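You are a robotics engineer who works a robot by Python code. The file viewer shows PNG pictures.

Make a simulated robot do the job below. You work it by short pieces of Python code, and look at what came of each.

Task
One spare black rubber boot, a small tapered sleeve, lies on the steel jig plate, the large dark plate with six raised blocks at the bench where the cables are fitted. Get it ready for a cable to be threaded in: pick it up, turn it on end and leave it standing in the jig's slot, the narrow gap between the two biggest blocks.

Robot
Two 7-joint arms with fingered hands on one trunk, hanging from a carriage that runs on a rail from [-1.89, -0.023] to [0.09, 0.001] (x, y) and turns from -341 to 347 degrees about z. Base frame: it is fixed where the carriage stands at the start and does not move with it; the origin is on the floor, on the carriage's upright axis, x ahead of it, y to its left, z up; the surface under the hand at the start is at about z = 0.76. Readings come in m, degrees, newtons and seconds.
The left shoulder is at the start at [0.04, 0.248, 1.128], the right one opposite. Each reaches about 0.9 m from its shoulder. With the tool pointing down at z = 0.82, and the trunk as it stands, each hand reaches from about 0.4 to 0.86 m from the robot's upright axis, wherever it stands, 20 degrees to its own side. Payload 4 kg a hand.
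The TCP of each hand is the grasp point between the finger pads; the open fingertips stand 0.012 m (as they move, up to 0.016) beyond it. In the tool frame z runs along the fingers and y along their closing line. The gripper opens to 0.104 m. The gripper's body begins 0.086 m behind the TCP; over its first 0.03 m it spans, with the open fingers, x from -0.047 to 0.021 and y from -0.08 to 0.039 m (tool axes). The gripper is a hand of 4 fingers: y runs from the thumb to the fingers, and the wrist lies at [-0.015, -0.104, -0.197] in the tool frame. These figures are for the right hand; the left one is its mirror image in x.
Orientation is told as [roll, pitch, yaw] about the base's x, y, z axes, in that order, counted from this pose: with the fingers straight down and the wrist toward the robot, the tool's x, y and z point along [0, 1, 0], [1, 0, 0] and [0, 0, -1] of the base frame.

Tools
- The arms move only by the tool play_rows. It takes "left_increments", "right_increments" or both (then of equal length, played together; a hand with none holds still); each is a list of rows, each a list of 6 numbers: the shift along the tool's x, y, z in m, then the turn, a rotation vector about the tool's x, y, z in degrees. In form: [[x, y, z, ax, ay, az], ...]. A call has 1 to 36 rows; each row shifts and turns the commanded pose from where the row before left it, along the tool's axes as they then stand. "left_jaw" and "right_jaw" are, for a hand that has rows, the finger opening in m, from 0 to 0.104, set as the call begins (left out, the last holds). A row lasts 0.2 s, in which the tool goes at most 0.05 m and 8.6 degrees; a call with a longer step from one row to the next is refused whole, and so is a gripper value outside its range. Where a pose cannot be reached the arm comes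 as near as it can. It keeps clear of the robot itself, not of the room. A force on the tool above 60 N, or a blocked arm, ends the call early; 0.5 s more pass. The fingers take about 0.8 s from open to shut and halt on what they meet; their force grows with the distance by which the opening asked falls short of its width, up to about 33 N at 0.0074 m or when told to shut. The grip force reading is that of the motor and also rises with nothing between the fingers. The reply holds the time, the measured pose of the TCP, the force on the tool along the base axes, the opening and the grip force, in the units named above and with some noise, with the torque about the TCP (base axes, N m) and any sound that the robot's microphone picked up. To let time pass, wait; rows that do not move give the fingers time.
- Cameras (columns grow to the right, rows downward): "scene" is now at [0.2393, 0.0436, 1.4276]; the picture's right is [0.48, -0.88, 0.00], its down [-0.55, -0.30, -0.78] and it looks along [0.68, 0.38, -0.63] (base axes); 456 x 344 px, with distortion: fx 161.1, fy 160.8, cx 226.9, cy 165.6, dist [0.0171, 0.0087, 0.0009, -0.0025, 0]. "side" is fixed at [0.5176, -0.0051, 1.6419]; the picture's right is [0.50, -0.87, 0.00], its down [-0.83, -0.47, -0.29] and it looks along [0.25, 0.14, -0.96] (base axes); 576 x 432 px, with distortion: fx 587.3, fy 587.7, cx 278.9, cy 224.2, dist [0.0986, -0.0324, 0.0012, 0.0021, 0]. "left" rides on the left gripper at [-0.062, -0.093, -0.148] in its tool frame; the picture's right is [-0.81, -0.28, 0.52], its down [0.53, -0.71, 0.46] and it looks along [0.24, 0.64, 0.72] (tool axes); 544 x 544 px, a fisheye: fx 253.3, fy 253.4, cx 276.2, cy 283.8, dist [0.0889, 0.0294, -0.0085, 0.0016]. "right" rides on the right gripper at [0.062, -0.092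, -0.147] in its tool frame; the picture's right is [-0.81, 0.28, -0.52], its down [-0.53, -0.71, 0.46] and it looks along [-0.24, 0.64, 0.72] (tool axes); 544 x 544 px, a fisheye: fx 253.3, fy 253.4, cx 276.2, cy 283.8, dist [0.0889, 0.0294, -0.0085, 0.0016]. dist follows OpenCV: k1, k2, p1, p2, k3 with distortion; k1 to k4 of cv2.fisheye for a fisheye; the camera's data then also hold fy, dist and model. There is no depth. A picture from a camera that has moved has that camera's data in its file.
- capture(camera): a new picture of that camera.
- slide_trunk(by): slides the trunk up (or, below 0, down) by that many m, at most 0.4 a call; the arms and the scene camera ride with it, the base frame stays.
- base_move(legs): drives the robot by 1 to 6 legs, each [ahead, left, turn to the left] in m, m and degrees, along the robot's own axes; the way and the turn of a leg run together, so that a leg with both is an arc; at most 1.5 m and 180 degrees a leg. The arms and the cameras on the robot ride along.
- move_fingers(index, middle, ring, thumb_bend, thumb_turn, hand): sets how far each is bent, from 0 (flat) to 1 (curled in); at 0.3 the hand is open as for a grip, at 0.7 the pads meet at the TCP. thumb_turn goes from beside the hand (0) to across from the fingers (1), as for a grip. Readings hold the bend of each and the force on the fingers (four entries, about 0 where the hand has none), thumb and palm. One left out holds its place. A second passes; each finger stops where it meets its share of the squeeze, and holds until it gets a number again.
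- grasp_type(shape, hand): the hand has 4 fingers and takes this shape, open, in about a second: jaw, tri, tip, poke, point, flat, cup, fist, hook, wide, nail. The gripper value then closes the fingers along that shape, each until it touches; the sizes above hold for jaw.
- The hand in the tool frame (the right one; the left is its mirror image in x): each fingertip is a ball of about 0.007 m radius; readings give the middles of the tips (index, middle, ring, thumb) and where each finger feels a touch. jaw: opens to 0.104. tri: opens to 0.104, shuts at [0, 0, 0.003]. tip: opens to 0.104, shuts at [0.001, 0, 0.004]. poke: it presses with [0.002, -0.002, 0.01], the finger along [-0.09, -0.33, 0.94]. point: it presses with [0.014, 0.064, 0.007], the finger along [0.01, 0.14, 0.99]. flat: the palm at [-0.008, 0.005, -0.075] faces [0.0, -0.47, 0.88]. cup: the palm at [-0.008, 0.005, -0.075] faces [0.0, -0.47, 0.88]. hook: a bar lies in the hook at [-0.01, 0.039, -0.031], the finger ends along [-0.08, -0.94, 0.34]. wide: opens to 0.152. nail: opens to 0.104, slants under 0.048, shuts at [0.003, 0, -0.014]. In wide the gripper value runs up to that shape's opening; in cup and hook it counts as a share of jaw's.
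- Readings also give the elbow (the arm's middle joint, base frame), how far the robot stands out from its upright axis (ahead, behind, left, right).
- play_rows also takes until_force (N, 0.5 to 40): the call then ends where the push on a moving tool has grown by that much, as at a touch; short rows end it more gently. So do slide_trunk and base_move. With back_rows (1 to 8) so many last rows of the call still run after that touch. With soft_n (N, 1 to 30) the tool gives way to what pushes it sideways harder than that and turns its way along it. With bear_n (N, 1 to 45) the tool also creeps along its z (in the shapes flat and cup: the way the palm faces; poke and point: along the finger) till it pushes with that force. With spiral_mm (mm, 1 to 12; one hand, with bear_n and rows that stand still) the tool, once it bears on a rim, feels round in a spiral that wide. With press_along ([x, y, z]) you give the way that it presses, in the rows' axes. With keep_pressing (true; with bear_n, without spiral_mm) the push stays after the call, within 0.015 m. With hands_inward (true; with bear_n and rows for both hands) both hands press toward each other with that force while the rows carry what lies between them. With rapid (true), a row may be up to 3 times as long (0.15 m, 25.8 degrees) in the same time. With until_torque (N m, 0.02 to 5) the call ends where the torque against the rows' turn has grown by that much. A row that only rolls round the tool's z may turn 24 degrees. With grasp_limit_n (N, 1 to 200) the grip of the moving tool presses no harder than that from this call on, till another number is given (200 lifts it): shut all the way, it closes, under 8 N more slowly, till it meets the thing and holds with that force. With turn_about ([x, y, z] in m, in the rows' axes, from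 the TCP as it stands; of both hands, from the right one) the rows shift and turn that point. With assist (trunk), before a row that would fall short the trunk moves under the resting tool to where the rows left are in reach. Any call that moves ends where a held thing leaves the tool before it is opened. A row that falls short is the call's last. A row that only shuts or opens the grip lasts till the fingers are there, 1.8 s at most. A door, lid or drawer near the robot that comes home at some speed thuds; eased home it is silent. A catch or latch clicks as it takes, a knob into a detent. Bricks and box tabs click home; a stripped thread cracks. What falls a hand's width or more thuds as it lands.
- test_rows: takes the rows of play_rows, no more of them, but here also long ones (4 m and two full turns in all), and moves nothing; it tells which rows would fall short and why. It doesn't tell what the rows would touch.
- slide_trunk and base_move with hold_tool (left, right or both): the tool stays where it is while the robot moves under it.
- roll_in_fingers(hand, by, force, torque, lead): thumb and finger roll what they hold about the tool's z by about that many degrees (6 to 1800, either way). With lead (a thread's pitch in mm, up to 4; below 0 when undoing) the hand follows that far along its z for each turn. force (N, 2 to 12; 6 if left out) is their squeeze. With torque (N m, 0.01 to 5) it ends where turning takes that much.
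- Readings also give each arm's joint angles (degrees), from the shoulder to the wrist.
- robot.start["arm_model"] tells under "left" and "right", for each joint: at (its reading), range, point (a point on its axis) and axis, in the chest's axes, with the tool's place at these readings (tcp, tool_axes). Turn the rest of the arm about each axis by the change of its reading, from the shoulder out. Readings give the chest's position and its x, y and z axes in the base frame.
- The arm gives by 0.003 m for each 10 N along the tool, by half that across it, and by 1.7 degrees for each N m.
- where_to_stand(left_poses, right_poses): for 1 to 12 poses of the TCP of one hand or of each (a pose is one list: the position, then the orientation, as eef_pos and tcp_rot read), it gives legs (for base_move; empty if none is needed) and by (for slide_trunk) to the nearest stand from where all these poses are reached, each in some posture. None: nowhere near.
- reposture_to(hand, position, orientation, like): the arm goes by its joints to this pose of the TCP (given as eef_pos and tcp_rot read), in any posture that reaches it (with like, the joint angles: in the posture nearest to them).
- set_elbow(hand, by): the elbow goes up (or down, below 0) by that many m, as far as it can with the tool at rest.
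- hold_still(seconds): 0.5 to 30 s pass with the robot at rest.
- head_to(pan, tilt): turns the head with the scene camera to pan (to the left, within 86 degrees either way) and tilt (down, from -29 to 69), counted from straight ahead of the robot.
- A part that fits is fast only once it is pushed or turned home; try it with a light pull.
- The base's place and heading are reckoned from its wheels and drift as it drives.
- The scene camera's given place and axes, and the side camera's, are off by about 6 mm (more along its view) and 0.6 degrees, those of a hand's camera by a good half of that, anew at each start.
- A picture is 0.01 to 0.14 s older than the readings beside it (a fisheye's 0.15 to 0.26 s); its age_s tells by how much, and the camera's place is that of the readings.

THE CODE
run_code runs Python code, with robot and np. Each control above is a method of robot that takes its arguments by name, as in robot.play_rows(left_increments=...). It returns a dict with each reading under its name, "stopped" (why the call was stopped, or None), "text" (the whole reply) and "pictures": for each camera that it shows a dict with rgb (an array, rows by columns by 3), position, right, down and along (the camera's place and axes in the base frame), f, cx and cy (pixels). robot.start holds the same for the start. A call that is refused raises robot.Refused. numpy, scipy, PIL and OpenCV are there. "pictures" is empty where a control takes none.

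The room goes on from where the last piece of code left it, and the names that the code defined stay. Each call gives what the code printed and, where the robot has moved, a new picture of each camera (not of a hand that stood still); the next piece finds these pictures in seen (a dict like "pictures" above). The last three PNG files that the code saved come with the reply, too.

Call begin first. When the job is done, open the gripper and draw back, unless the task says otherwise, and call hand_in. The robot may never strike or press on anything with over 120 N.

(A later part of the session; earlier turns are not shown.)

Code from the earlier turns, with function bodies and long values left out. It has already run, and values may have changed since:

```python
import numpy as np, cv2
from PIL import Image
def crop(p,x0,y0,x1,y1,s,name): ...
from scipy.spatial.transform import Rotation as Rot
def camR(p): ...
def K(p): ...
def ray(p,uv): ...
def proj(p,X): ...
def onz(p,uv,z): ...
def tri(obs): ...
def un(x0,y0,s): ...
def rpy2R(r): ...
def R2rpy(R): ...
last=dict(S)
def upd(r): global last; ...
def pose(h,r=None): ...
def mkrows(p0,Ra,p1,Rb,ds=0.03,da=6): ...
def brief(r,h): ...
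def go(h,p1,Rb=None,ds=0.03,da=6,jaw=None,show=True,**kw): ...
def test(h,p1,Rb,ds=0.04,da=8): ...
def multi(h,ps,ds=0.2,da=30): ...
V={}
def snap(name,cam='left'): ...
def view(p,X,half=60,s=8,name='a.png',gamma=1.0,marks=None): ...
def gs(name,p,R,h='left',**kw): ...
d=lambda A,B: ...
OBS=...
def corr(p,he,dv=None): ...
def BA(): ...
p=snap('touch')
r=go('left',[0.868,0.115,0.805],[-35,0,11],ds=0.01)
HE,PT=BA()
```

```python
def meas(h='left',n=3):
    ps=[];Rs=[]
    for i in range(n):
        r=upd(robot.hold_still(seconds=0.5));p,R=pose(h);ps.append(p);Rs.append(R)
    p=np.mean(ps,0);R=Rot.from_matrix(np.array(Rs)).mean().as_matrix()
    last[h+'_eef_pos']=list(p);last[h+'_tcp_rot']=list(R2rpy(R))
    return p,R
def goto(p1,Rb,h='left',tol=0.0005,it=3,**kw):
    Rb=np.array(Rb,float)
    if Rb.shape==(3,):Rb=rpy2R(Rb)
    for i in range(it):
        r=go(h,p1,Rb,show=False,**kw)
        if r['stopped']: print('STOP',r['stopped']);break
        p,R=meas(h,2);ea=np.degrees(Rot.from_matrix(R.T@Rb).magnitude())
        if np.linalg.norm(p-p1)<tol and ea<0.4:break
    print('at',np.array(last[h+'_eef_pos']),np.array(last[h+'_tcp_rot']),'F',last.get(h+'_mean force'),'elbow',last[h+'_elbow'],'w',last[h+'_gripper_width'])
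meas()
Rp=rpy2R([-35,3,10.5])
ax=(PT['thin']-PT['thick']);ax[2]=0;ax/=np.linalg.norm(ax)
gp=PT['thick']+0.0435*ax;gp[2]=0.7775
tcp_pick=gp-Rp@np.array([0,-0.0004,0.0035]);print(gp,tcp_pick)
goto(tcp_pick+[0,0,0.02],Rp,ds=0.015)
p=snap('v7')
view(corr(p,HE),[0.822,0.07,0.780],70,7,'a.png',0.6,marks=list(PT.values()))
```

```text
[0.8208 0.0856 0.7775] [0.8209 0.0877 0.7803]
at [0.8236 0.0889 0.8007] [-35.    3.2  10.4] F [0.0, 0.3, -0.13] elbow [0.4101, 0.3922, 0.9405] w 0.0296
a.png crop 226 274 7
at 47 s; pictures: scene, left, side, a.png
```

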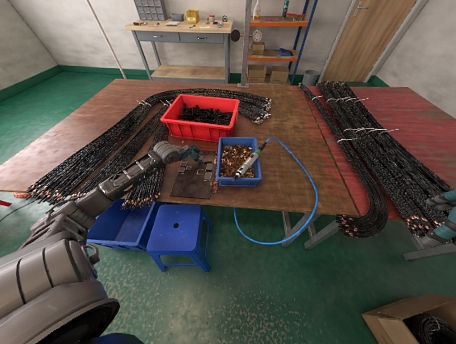

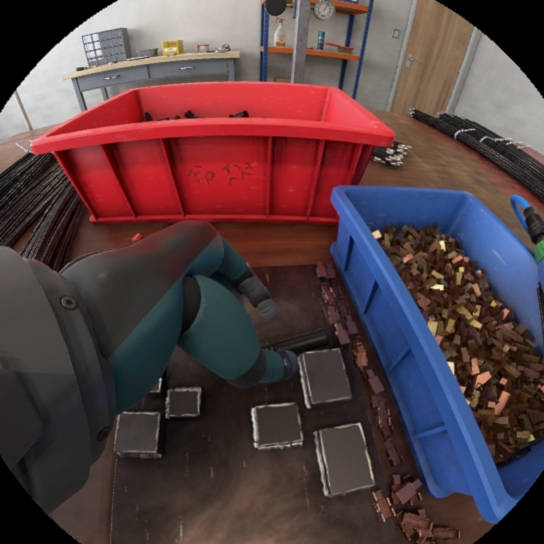

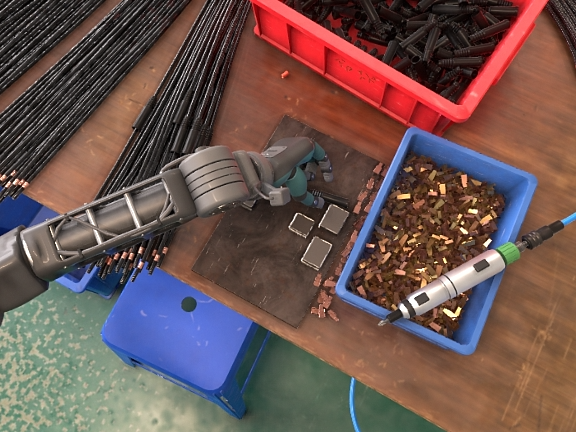

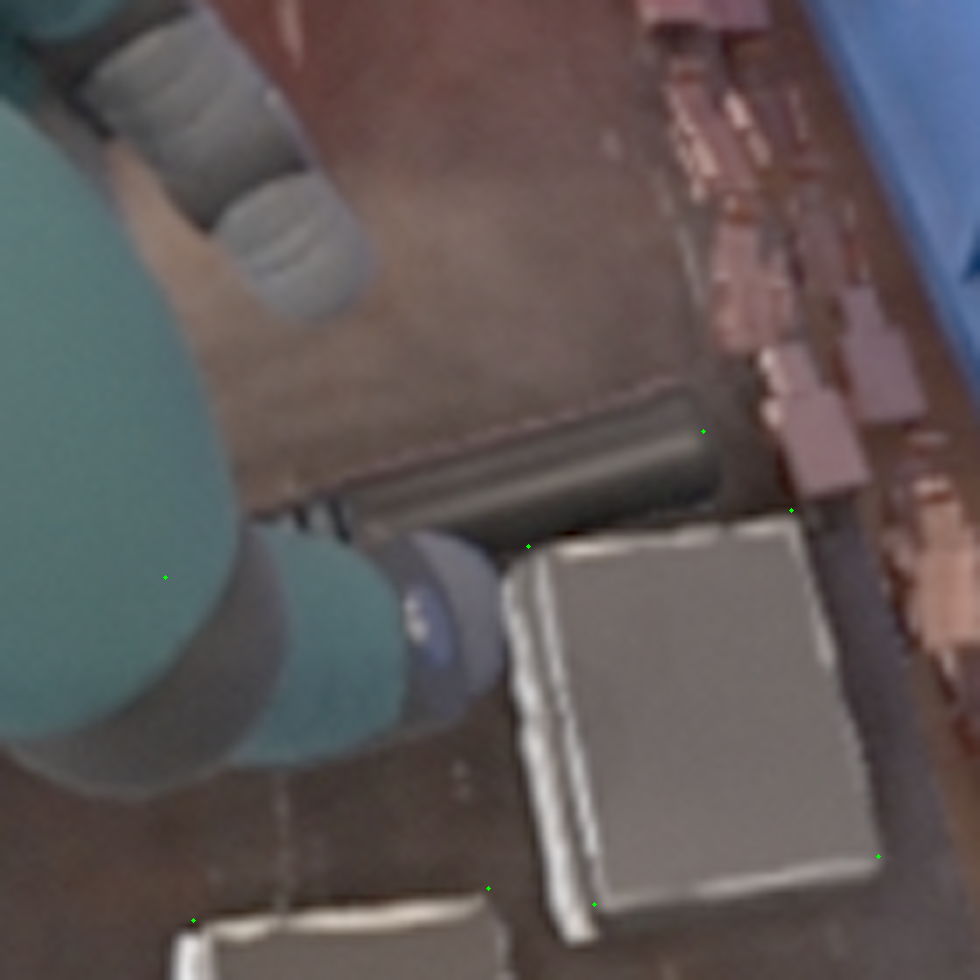

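```python
def log(r): print(r['clock'],r['left_eef_pos'],r['left_tcp_rot'],r['chest position'],r['robot x, y, heading'],r['left_joint angles'])
for i in range(6): log(upd(robot.hold_still(seconds=0.5)))
p0,Ra=pose('left')
for d_ in ([-0.002,0,0],[0,0,0],[0,0,0],[-0.002,0,0],[0.002,0,0]):
    print('step',d_)
    log(upd(robot.play_rows(left_increments=[[float(x) for x in Ra.T@np.array(d_)]+[0,0,0]])))
    for i in range(2): log(upd(robot.hold_still(seconds=0.5)))
```

```text
47.7 [0.8236, 0.0889, 0.8007] [-35.0, 3.2, 10.4] [0.0817, 0.0011, 1.1273] [0.0852, 0.0018, -38.9] [-17.9, 52.7, 20.0, 103.3, 46.0, -50.0, 64.4]
48.2 [0.8236, 0.0889, 0.8008] [-35.0, 3.2, 10.4] [0.0817, 0.0011, 1.1273] [0.0852, 0.0018, -38.9] [-17.9, 52.7, 20.0, 103.3, 46.0, -50.0, 64.4]
48.7 [0.8236, 0.0889, 0.8008] [-35.0, 3.2, 10.4] [0.0817, 0.0011, 1.1273] [0.0852, 0.0018, -38.9] [-17.9, 52.7, 20.0, 103.3, 46.0, -50.0, 64.4]
49.2 [0.8236, 0.0889, 0.8008] [-35.0, 3.2, 10.4] [0.0817, 0.0011, 1.1273] [0.0852, 0.0018, -38.9] [-17.9, 52.7, 20.0, 103.3, 46.0, -50.0, 64.4]
49.7 [0.8236, 0.0889, 0.8008] [-35.0, 3.2, 10.4] [0.0817, 0.0011, 1.1273] [0.0852, 0.0018, -38.9] [-17.9, 52.7, 20.0, 103.3, 46.0, -50.0, 64.4]
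50.2 [0.8236, 0.0889, 0.8008] [-35.0, 3.2, 10.4] [0.0817, 0.0011, 1.1273] [0.0852, 0.0018, -38.9] [-17.9, 52.7, 20.0, 103.3, 46.0, -50.0, 64.4]
step [-0.002, 0, 0]
50.8 [0.8201, 0.0876, 0.8001] [-35.0, 3.2, 10.4] [0.0815, 0.0011, 1.1273] [0.0852, 0.0018, -38.9] [-18.4, 52.4, 20.4, 104.0, 45.6, -50.1, 64.7]
51.3 [0.8205, 0.0876, 0.8003] [-35.0, 3.2, 10.4] [0.0817, 0.0011, 1.1273] [0.0852, 0.0018, -38.9] [-18.4, 52.4, 20.4, 104.0, 45.6, -50.1, 64.6]
51.8 [0.8206, 0.0876, 0.8005] [-35.0, 3.2, 10.4] [0.0817, 0.0011, 1.1273] [0.0852, 0.0018, -38.9] [-18.4, 52.4, 20.4, 104.0, 45.6, -50.1, 64.6]
step [0, 0, 0]
52.0 [0.8206, 0.0876, 0.8005] [-35.0, 3.2, 10.4] [0.0817, 0.0011, 1.1273] [0.0852, 0.0018, -38.9] [-18.4, 52.4, 20.4, 104.0, 45.6, -50.1, 64.6]
52.5 [0.8206, 0.0876, 0.8004] [-35.0, 3.2, 10.4] [0.0817, 0.0011, 1.1273] [0.0852, 0.0018, -38.9] [-18.4, 52.4, 20.4, 104.0, 45.6, -50.1, 64.6]
53.0 [0.8206, 0.0876, 0.8004] [-35.0, 3.2, 10.4] [0.0817, 0.0011, 1.1273] [0.0852, 0.0018, -38.9] [-18.4, 52.4, 20.4, 104.0, 45.6, -50.1, 64.6]
step [0, 0, 0]
53.3 [0.8206, 0.0876, 0.8004] [-35.0, 3.2, 10.4] [0.0817, 0.0011, 1.1273] [0.0852, 0.0018, -38.9] [-18.4, 52.4, 20.4, 104.0, 45.6, -50.1, 64.6]
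53.8 [0.8206, 0.0876, 0.8004] [-35.0, 3.2, 10.4] [0.0817, 0.0011, 1.1273] [0.0852, 0.0018, -38.9] [-18.4, 52.4, 20.4, 104.0, 45.6, -50.1, 64.6]
54.3 [0.8206, 0.0876, 0.8004] [-35.0, 3.2, 10.4] [0.0817, 0.0011, 1.1273] [0.0852, 0.0018, -38.9] [-18.4, 52.4, 20.4, 104.0, 45.6, -50.1, 64.6]
step [-0.002, 0, 0]
54.9 [0.817, 0.0876, 0.8007] [-35.0, 3.2, 10.4] [0.0816, 0.0011, 1.1273] [0.0852, 0.0018, -38.9] [-18.8, 52.2, 20.6, 104.4, 45.4, -50.2, 64.8]
55.4 [0.8171, 0.0875, 0.8007] [-35.0, 3.2, 10.4] [0.0817, 0.0011, 1.1273] [0.0852, 0.0018, -38.9] [-18.8, 52.2, 20.6, 104.4, 45.4, -50.2, 64.8]
55.9 [0.8171, 0.0875, 0.8008] [-35.0, 3.2, 10.4] [0.0817, 0.0011, 1.1273] [0.0852, 0.0018, -38.9] [-18.8, 52.2, 20.6, 104.4, 45.4, -50.2, 64.8]
step [0.002, 0, 0]
56.3 [0.8197, 0.0867, 0.8019] [-35.0, 3.2, 10.4] [0.0818, 0.0011, 1.1273] [0.0852, 0.0018, -38.9] [-18.4, 52.3, 20.3, 104.2, 45.4, -50.2, 64.8]
56.8 [0.8197, 0.0868, 0.8019] [-35.0, 3.2, 10.4] [0.0818, 0.0011, 1.1273] [0.0852, 0.0018, -38.9] [-18.4, 52.3, 20.3, 104.2, 45.4, -50.2, 64.8]
57.3 [0.8196, 0.0868, 0.8018] [-35.0, 3.2, 10.4] [0.0817, 0.0011, 1.1273] [0.0852, 0.0018, -38.9] [-18.4, 52.3, 20.3, 104.2, 45.4, -50.2, 64.8]
at 57 s; pictures: scene, left, side
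```

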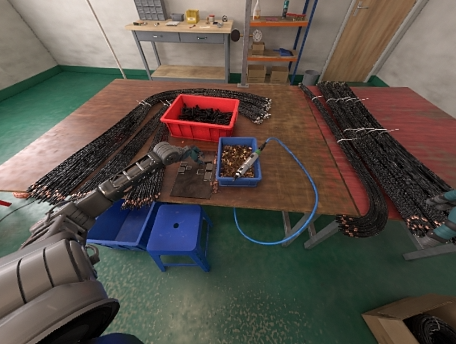

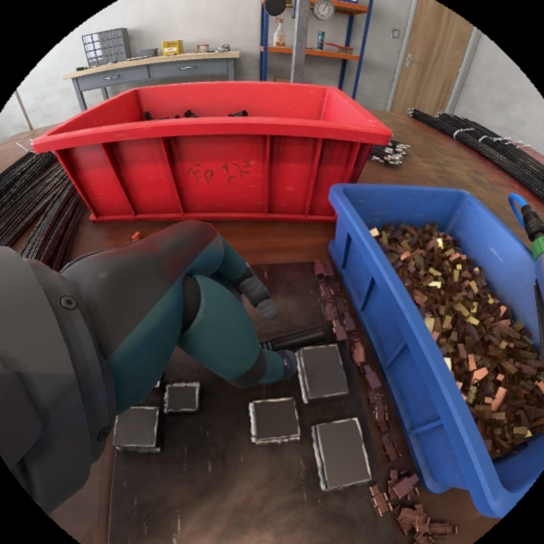

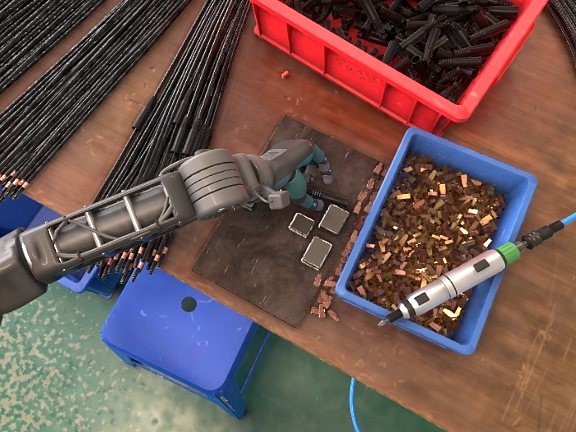

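```python
def step(d,h='left',n=None,ds=0.002,hold=True,**kw):
    p0,Ra=pose(h);d=np.array(d,float);n=n or int(max(1,np.ceil(np.linalg.norm(d)/ds)))
    r=upd(robot.play_rows(**{h+'_increments':[[float(x) for x in Ra.T@d/n]+[0,0,0]]*n},**kw));st=r['stopped']
    if hold: r=upd(robot.hold_still(seconds=0.6))
    print('stop:',st,'| pos',r[h+'_eef_pos'],r[h+'_tcp_rot'],'F',r.get(h+'_mean force'),'w',r[h+'_gripper_width'],'ff',r[h+'_finger forces'],r.get(h+'_touch'))
    return r
r=step([0,0.0005,-0.014],until_force=2.5)
r=step([0,0,-0.011],ds=0.0008,until_force=2.0)
p=snap('v8')
view(corr(p,HE),[0.822,0.08,0.776],60,8,'a.png',0.6,marks=list(PT.values()))
```

```text
stop: None | pos [0.8191, 0.0878, 0.7866] [-35.0, 3.2, 10.4] F [-0.36, -0.12, 0.08] w 0.0296 ff [0.1, 0.0, 0.0, 0.0, 0.0, 0.1] None
stop: stopped in row 11 (left hand): the force on the tool changed by as much as was asked; the commanded pose now lies on the row's line, as far along as the tool got | pos [0.8202, 0.0873, 0.7817] [-35.0, 2.9, 10.5] F [0.19, -0.61, 1.38] w 0.0303 ff [1.4, 0.0, 0.0, 0.1, 0.0, 0.1] [[0.0054, 0.023, 0.0114], None, None, None]
a.png crop 226 273 8
at 63 s; pictures: scene, left, side, a.png
```

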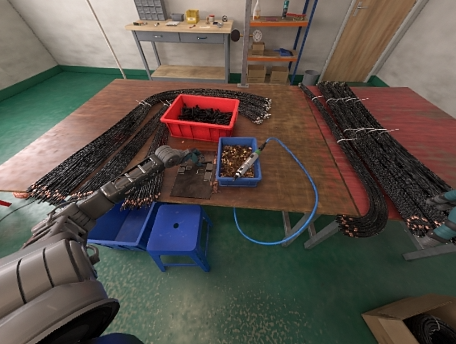

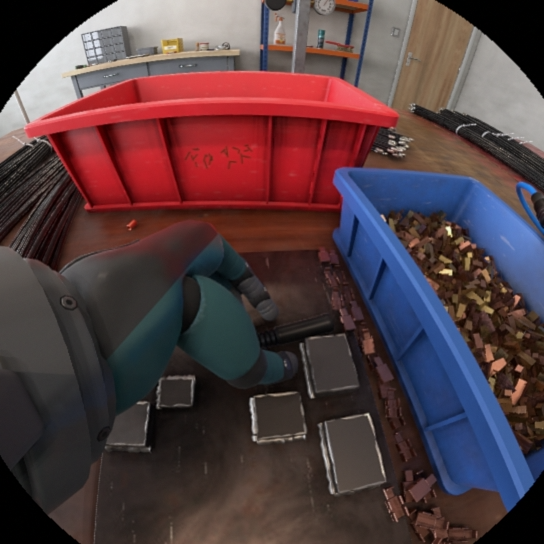

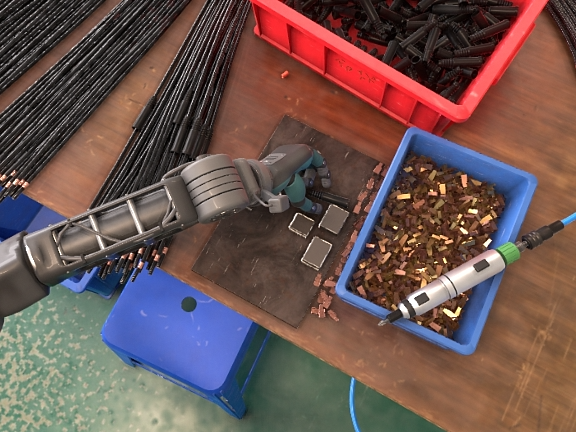

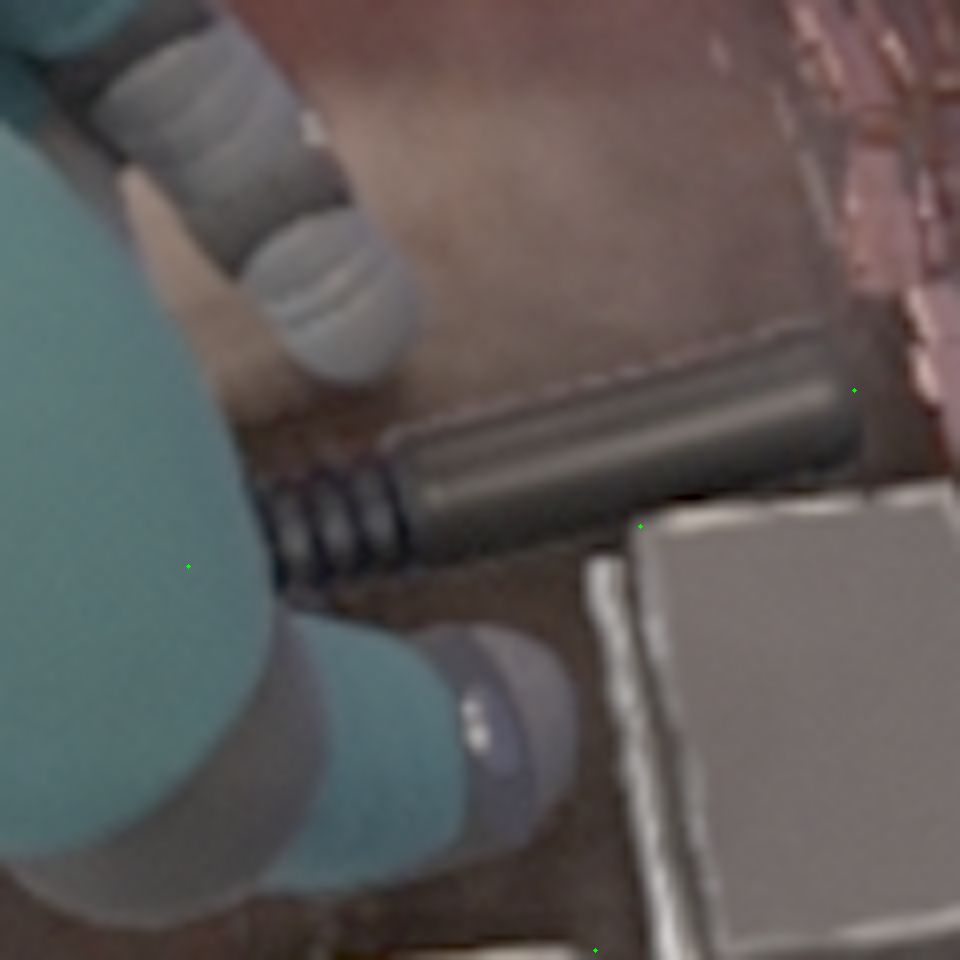

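```python
r=upd(robot.play_rows(left_increments=[[0]*6]*4,left_jaw=0.0,grasp_limit_n=7))
r=upd(robot.hold_still(seconds=0.8))
def grip(r=None):
    r=r or last
    print({k:r.get('left_'+k) for k in ['eef_pos','tcp_rot','mean force','gripper_width','finger_force','bend','finger forces','fingertips','touch']})
grip(r)
p=snap('v9')
view(corr(p,HE),[0.822,0.08,0.776],60,8,'a.png',0.6,marks=list(PT.values()))
```

```text
{'eef_pos': [0.82, 0.0876, 0.7815], 'tcp_rot': [-34.9, 3.0, 10.4], 'mean force': [0.05, 0.21, 0.95], 'gripper_width': 0.0108, 'finger_force': 7.2, 'bend': [0.68, 1.0, 1.0, 0.66, 1.0], 'finger forces': [5.8, 0.0, 0.1, 0.0, 5.5, 0.0], 'fingertips': [[-0.002, 0.0093, 0.0039], [0.0078, -0.0028, -0.0579], [0.0249, -0.0046, -0.0664], [-0.0002, -0.012, 0.0017]], 'touch': [[-0.0014, 0.0061, 0.0056], None, None, [0.001, -0.0073, 0.0047]]}
a.png crop 227 273 8
at 66 s; pictures: scene, left, side, a.png
```

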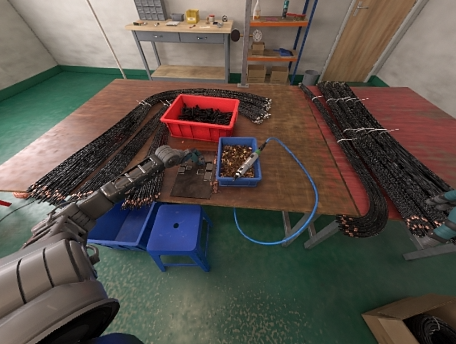

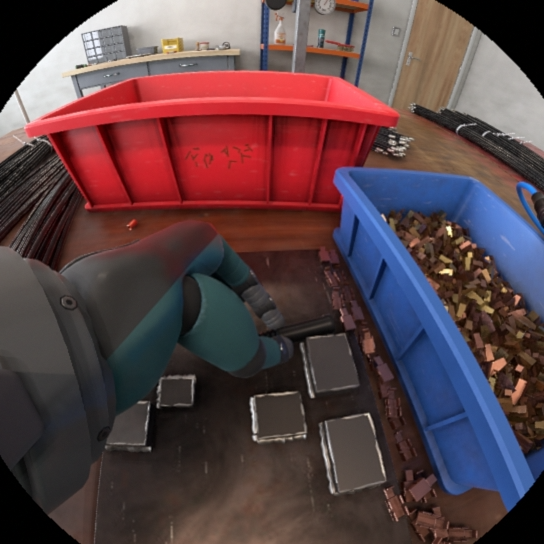

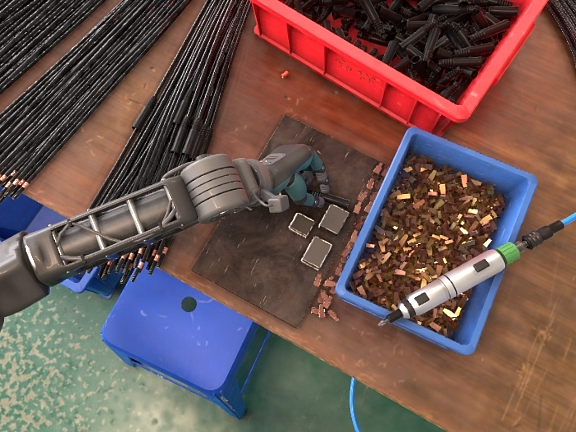

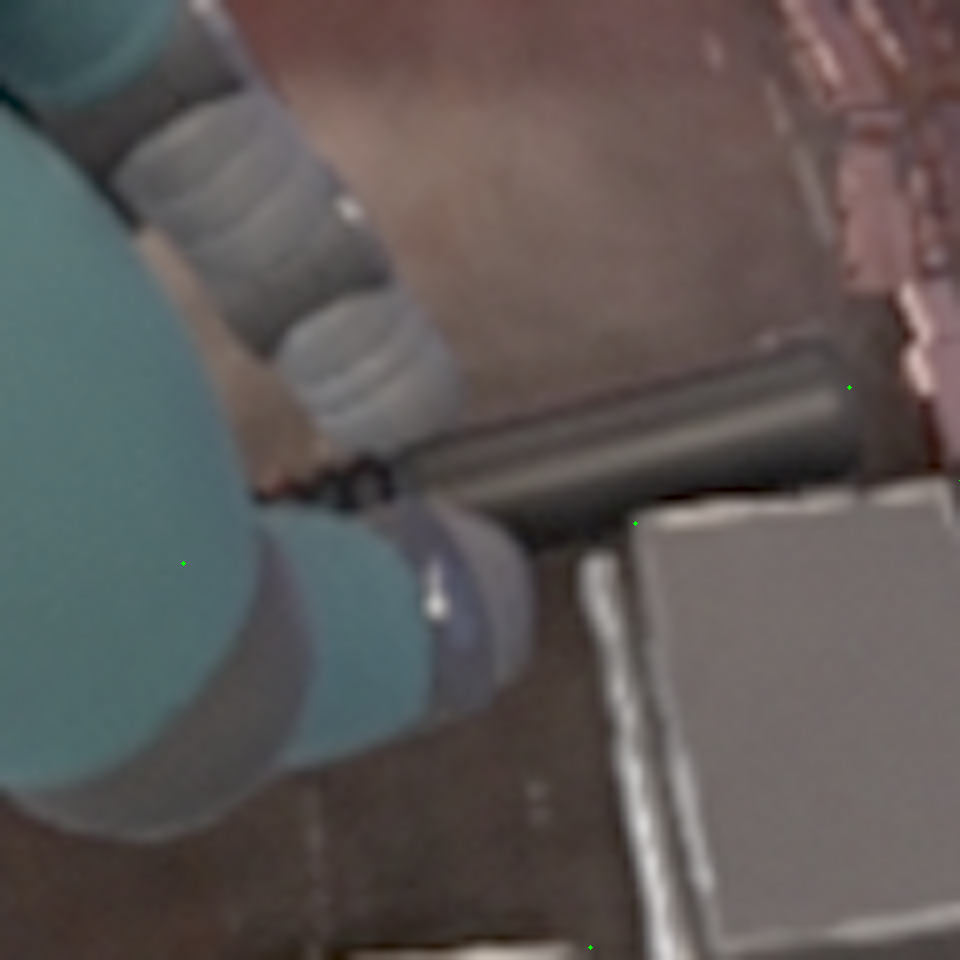

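```python
r=step([0.0005,0,0.006],ds=0.001);grip()
r=upd(robot.hold_still(seconds=2));grip()
p=snap('v10')
view(corr(p,HE),[0.822,0.08,0.782],60,8,'a.png',0.6)
```

```text
stop: None | pos [0.8198, 0.0897, 0.7864] [-35.0, 2.9, 10.4] F [0.46, -0.36, -0.37] w 0.0106 ff [5.6, 0.0, 0.1, 0.0, 4.8, 0.1] [[-0.0009, 0.0056, 0.005], None, None, [0.0003, -0.0064, 0.0042]]
{'eef_pos': [0.8198, 0.0897, 0.7864], 'tcp_rot': [-35.0, 2.9, 10.4], 'mean force': [0.46, -0.36, -0.37], 'gripper_width': 0.0106, 'finger_force': 7.0, 'bend': [0.67, 1.0, 1.0, 0.66, 1.0], 'finger forces': [5.6, 0.0, 0.1, 0.0, 4.8, 0.1], 'fingertips': [[-0.002, 0.0093, 0.0039], [0.0078, -0.0028, -0.0579], [0.0249, -0.0046, -0.0664], [0.0, -0.0108, 0.0025]], 'touch': [[-0.0009, 0.0056, 0.005], None, None, [0.0003, -0.0064, 0.0042]]}
{'eef_pos': [0.8197, 0.0898, 0.7863], 'tcp_rot': [-35.0, 3.0, 10.3], 'mean force': [0.27, 0.22, -0.13], 'gripper_width': 0.0094, 'finger_force': 6.6, 'bend': [0.68, 1.0, 1.0, 0.67, 1.0], 'finger forces': [5.4, 0.0, 0.0, 0.0, 4.9, 0.0], 'fingertips': [[-0.002, 0.0093, 0.0039], [0.0078, -0.0028, -0.0579], [0.0249, -0.0046, -0.0664], [-0.0008, -0.0107, 0.0031]], 'touch': [[-0.0009, 0.0063, 0.0046], None, None, [0.0004, -0.0058, 0.0041]]}
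a.png crop 227 274 8
at 70 s; pictures: scene, left, side, a.png
```

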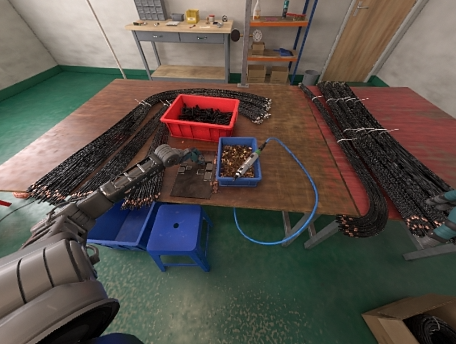

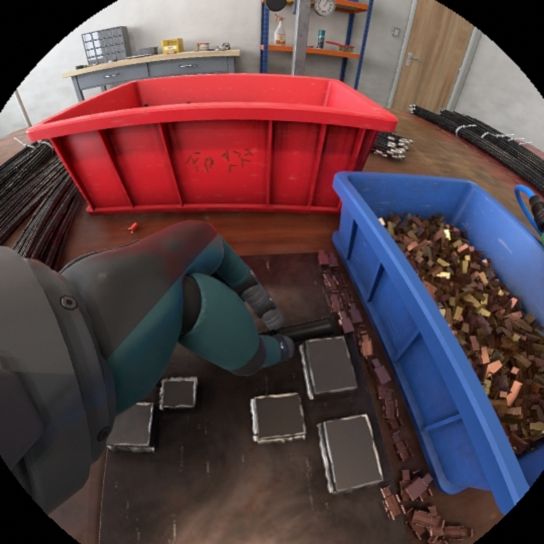

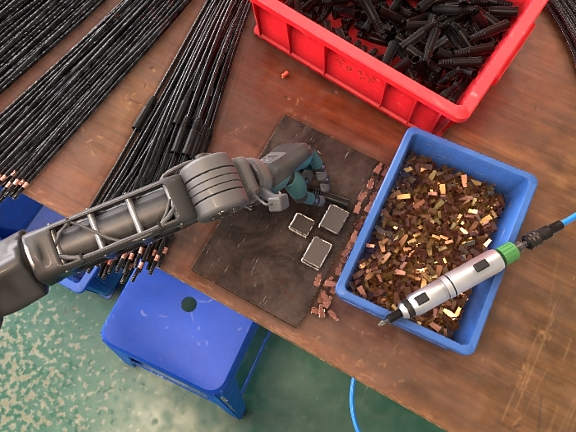

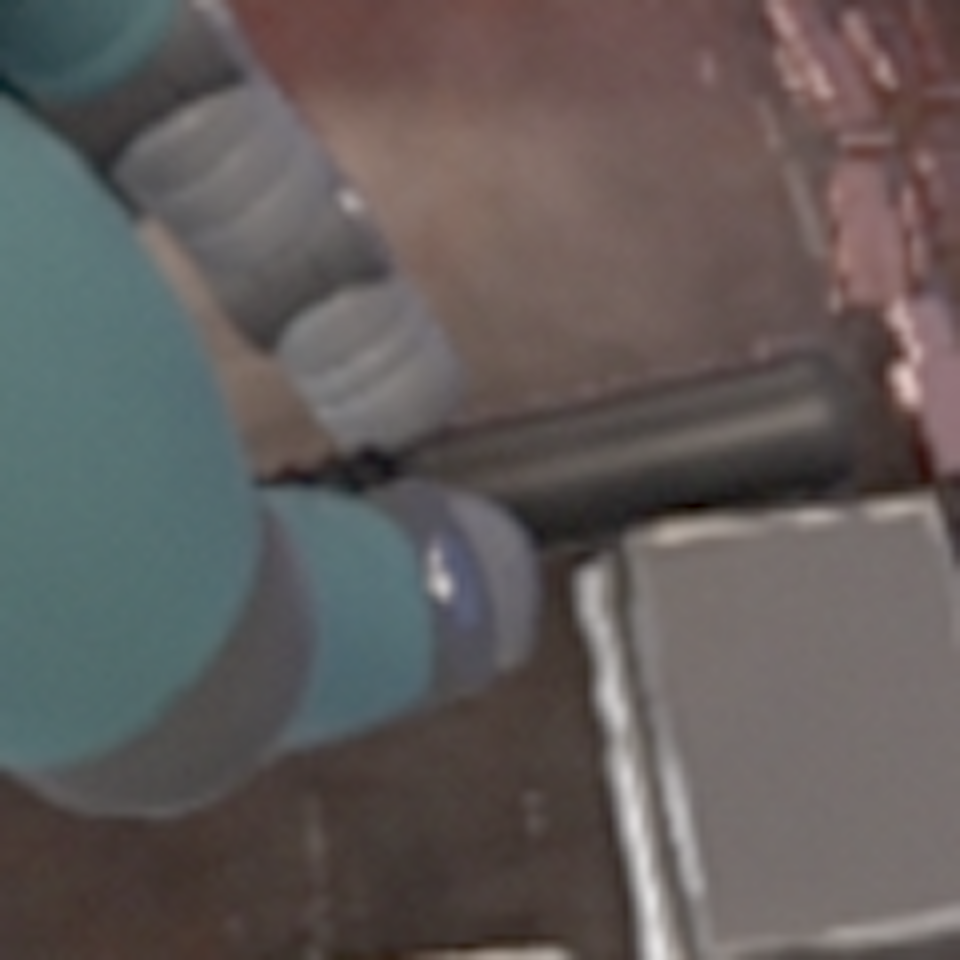

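```python
for i in range(4):
    r=upd(robot.hold_still(seconds=2));print(r['clock'],r['left_gripper_width'],r['left_finger forces'],r['left_fingertips'][0],r['left_fingertips'][3],r.get('left_touch'))
p=snap('v11')
view(corr(p,HE),[0.822,0.08,0.782],60,8,'a.png',0.6)
s=snap('s3','side');crop(s,280,160,370,250,10,'b.png')
```

```text
72.0 0.0094 [5.2, 0.0, 0.0, 0.0, 4.9, 0.1] [-0.002, 0.0093, 0.0039] [-0.0008, -0.0107, 0.0031] [[-0.0007, 0.0063, 0.0044], None, None, [0.0, -0.0061, 0.0042]]
74.0 0.0094 [5.3, 0.0, 0.1, 0.0, 4.9, 0.0] [-0.002, 0.0093, 0.0039] [-0.0008, -0.0107, 0.0031] [[-0.0008, 0.0063, 0.0047], None, None, [0.0, -0.0063, 0.0038]]
76.0 0.0094 [5.2, 0.0, 0.0, 0.1, 4.9, 0.0] [-0.002, 0.0093, 0.0039] [-0.0008, -0.0107, 0.0031] [[-0.0008, 0.0067, 0.0051], None, None, [0.0002, -0.0061, 0.0037]]
78.0 0.0094 [5.3, 0.1, 0.0, 0.0, 4.9, 0.1] [-0.002, 0.0093, 0.0039] [-0.0008, -0.0107, 0.0031] [[-0.001, 0.0066, 0.0049], None, None, [-0.0006, -0.0064, 0.0042]]
a.png crop 227 274 8
at 78 s; pictures: scene, side, a.png, b.png
```

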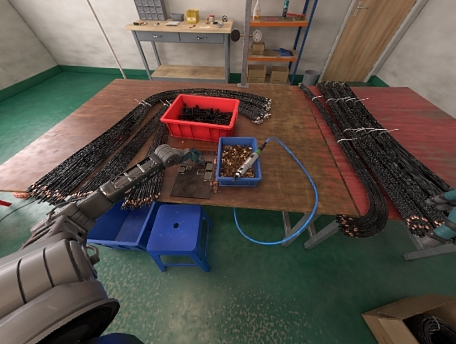

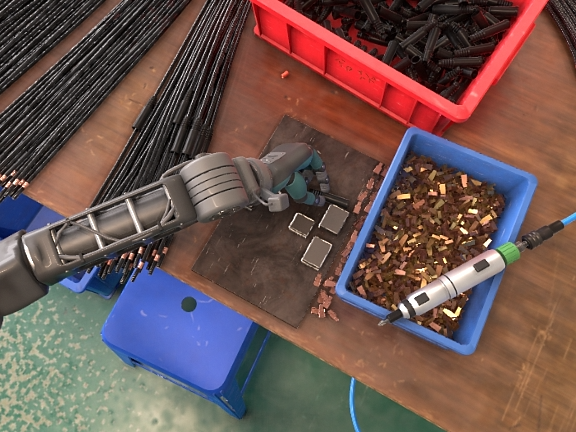

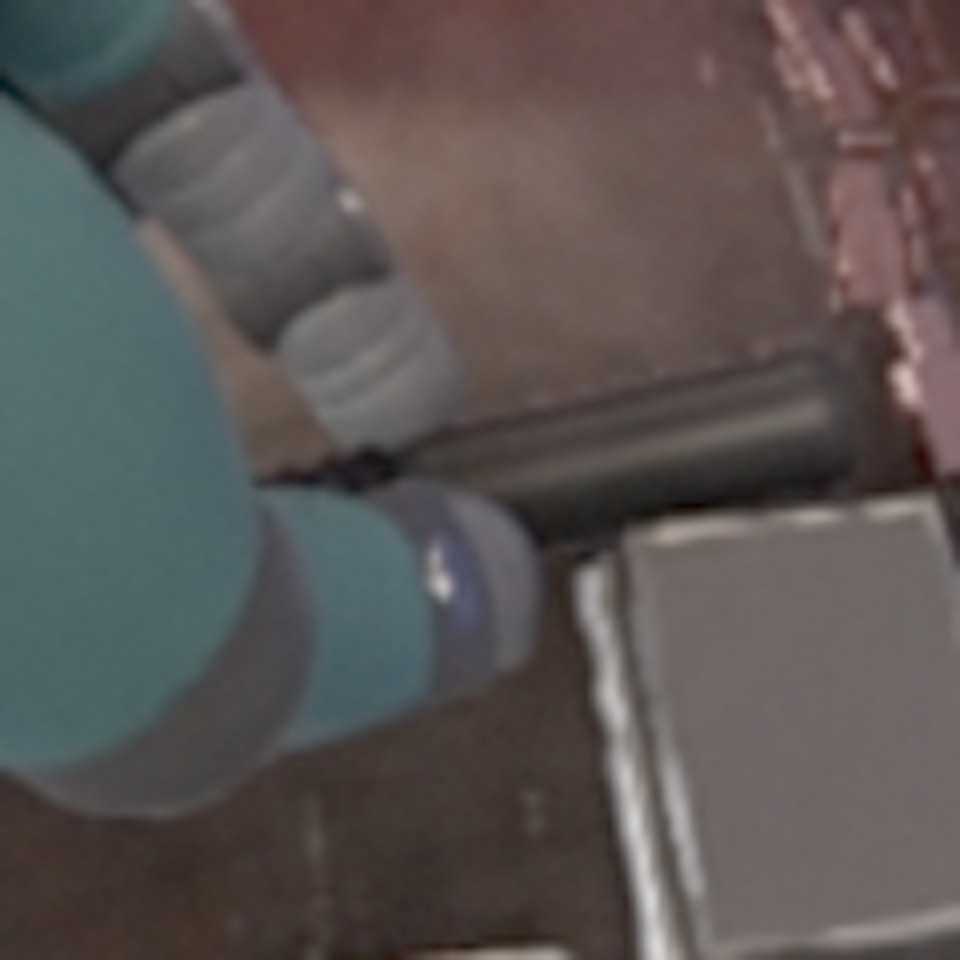

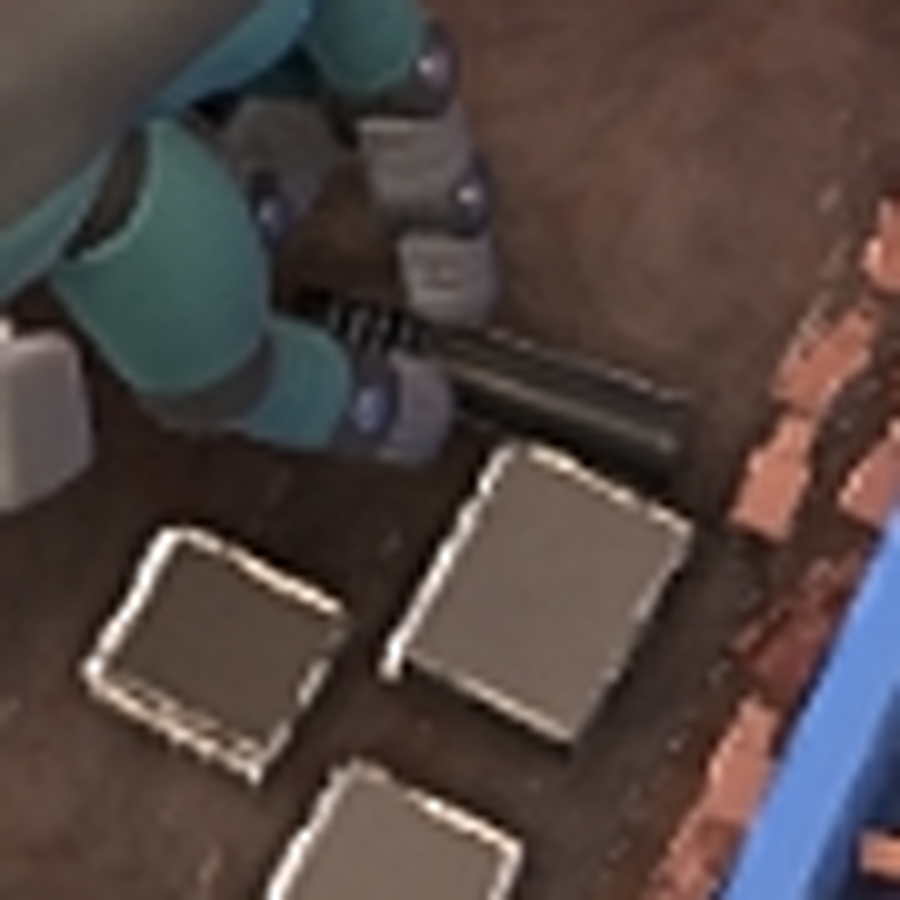

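```python
r=step([0.003,0.002,0.02],ds=0.002);grip()
r=upd(robot.hold_still(seconds=2));grip()
p=snap('v12')
crop(p,227,274,347,394,8,'a.png')
s=snap('s4','side');crop(s,280,160,370,250,10,'b.png')
```

```text
stop: None | pos [0.8207, 0.0906, 0.807] [-35.0, 3.0, 10.3] F [0.17, 0.11, -0.13] w 0.0109 ff [5.5, 0.0, 0.0, 0.0, 5.4, 0.0] [[0.0, 0.0066, 0.0045], None, None, [0.0002, -0.0054, 0.004]]
{'eef_pos': [0.8207, 0.0906, 0.807], 'tcp_rot': [-35.0, 3.0, 10.3], 'mean force': [0.17, 0.11, -0.13], 'gripper_width': 0.0109, 'finger_force': 7.6, 'bend': [0.68, 1.0, 1.0, 0.66, 1.0], 'finger forces': [5.5, 0.0, 0.0, 0.0, 5.4, 0.0], 'fingertips': [[-0.0005, 0.0098, 0.0029], [0.0078, -0.0028, -0.0579], [0.0249, -0.0046, -0.0664], [-0.001, -0.0109, 0.0027]], 'touch': [[0.0, 0.0066, 0.0045], None, None, [0.0002, -0.0054, 0.004]]}
{'eef_pos': [0.8207, 0.0906, 0.807], 'tcp_rot': [-35.0, 3.0, 10.3], 'mean force': [0.06, -0.12, -0.05], 'gripper_width': 0.0109, 'finger_force': 6.7, 'bend': [0.68, 1.0, 1.0, 0.66, 1.0], 'finger forces': [5.4, 0.0, 0.0, 0.0, 5.4, 0.0], 'fingertips': [[-0.0005, 0.0098, 0.0029], [0.0078, -0.0028, -0.0579], [0.0249, -0.0046, -0.0664], [-0.001, -0.0109, 0.0027]], 'touch': [[-0.0005, 0.0064, 0.0035], None, None, [-0.0005, -0.0057, 0.0043]]}
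at 83 s; pictures: scene, left, side, a.png, b.png
```

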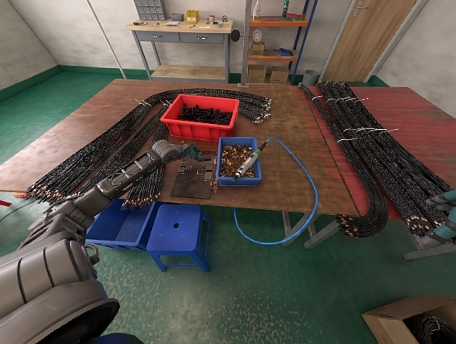

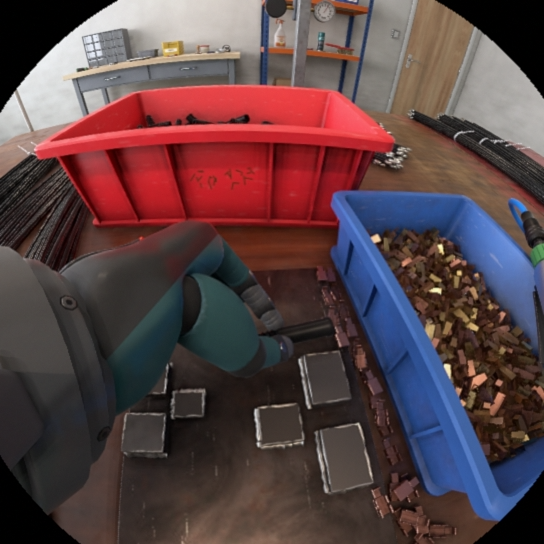

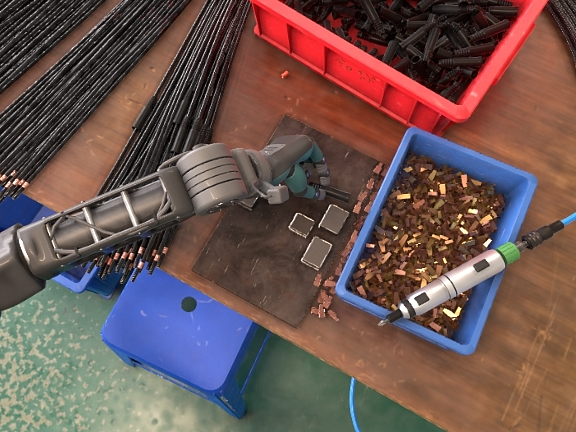

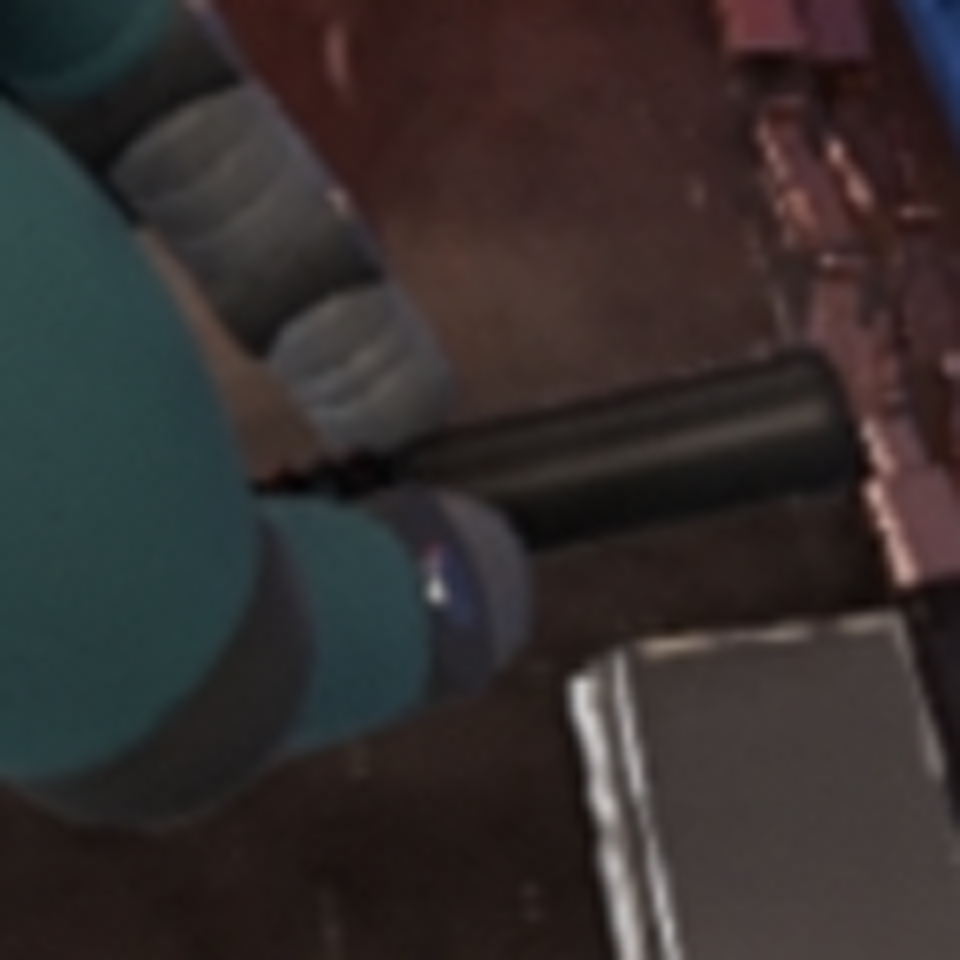

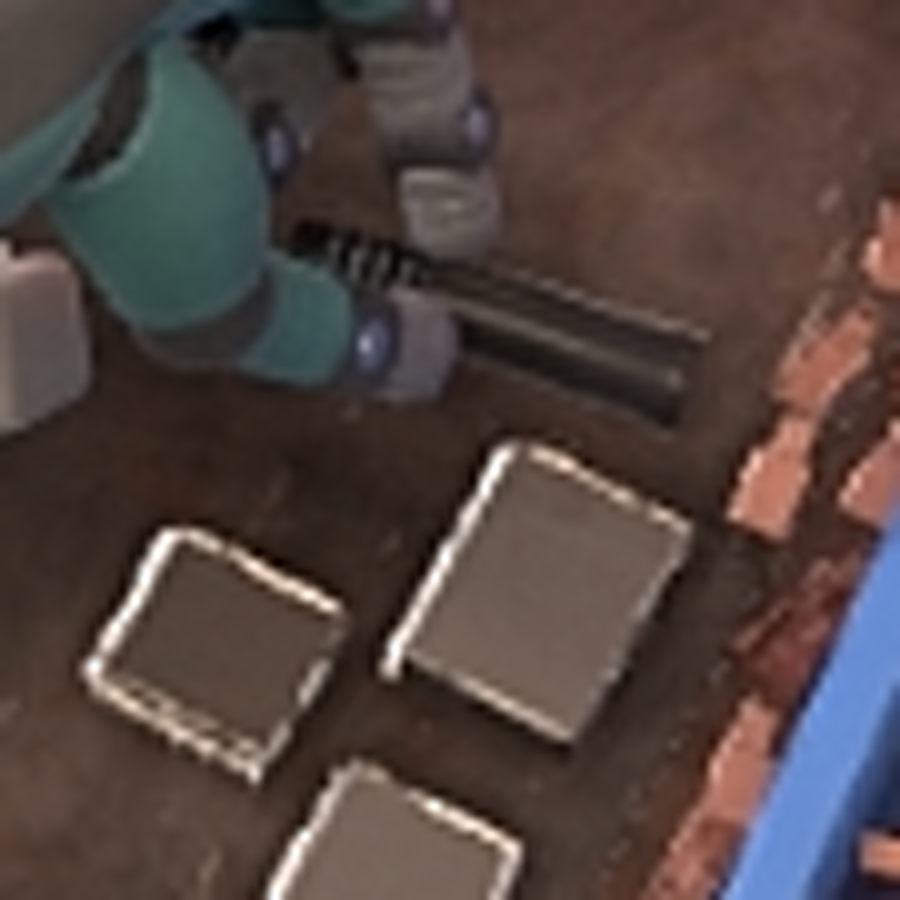

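```python
r=go('left',[0.80,0.115,0.865],[-35,3,10],ds=0.008)
r=go('left',[0.78,0.11,0.87],[10,0,-65],ds=0.008,da=3.5);grip()
if not r['stopped'] and r['left_gripper_width']>0.007:
    r=go('left',[0.765,0.10,0.86],[53,0,-125],ds=0.008,da=3.5)
r=upd(robot.hold_still(seconds=1));grip();print(r['left_elbow'],r['left_joint angles'])
p=snap('v13')
crop(p,227,274,347,394,8,'a.png')
```

```text
t 85.5 stopped None left pos [0.8007, 0.1131, 0.8656] rot [-35.0, 3.0, 10.3] F [0.0, 0.2, 0.2] w 0.0098 ff 6.9
t 91.0 stopped None left pos [0.781, 0.1093, 0.869] rot [10.3, 0.1, -64.9] F [0.2, -0.1, -0.6] w 0.0079 ff 6.7
{'eef_pos': [0.781, 0.1093, 0.869], 'tcp_rot': [10.3, 0.1, -64.9], 'mean force': [0.06, -0.12, -0.05], 'gripper_width': 0.0079, 'finger_force': 6.7, 'bend': [0.67, 1.0, 1.0, 0.67, 1.0], 'finger forces': [5.1, 0.0, 0.0, 0.0, 4.9, 0.0], 'fingertips': [[-0.0016, 0.0101, 0.0048], [0.0078, -0.0028, -0.0579], [0.0249, -0.0046, -0.0664], [-0.0009, -0.0107, 0.0032]], 'touch': [[-0.0018, 0.0066, 0.0054], None, None, [-0.0001, -0.0063, 0.004]]}
t 95.7 stopped None left pos [0.7643, 0.1017, 0.8598] rot [53.1, -0.4, -125.1] F [-0.4, -0.4, 0.1] w 0.0079 ff 6.7
{'eef_pos': [0.7644, 0.1016, 0.86], 'tcp_rot': [53.0, -0.4, -125.0], 'mean force': [-0.08, 0.01, -0.23], 'gripper_width': 0.0079, 'finger_force': 7.4, 'bend': [0.67, 1.0, 1.0, 0.67, 1.0], 'finger forces': [5.7, 0.0, 0.1, 0.1, 5.6, 0.0], 'fingertips': [[-0.0016, 0.0101, 0.0048], [0.0078, -0.0028, -0.0579], [0.0249, -0.0046, -0.0664], [-0.0017, -0.0111, 0.0024]], 'touch': [[-0.0011, 0.0064, 0.0053], None, None, [-0.0017, -0.0051, 0.0038]]}
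[0.3815, 0.4114, 0.9478] [-27.6, 50.5, 37.1, 103.4, 107.1, -62.1, -124.7]
at 97 s; pictures: scene, left, side, a.png
```

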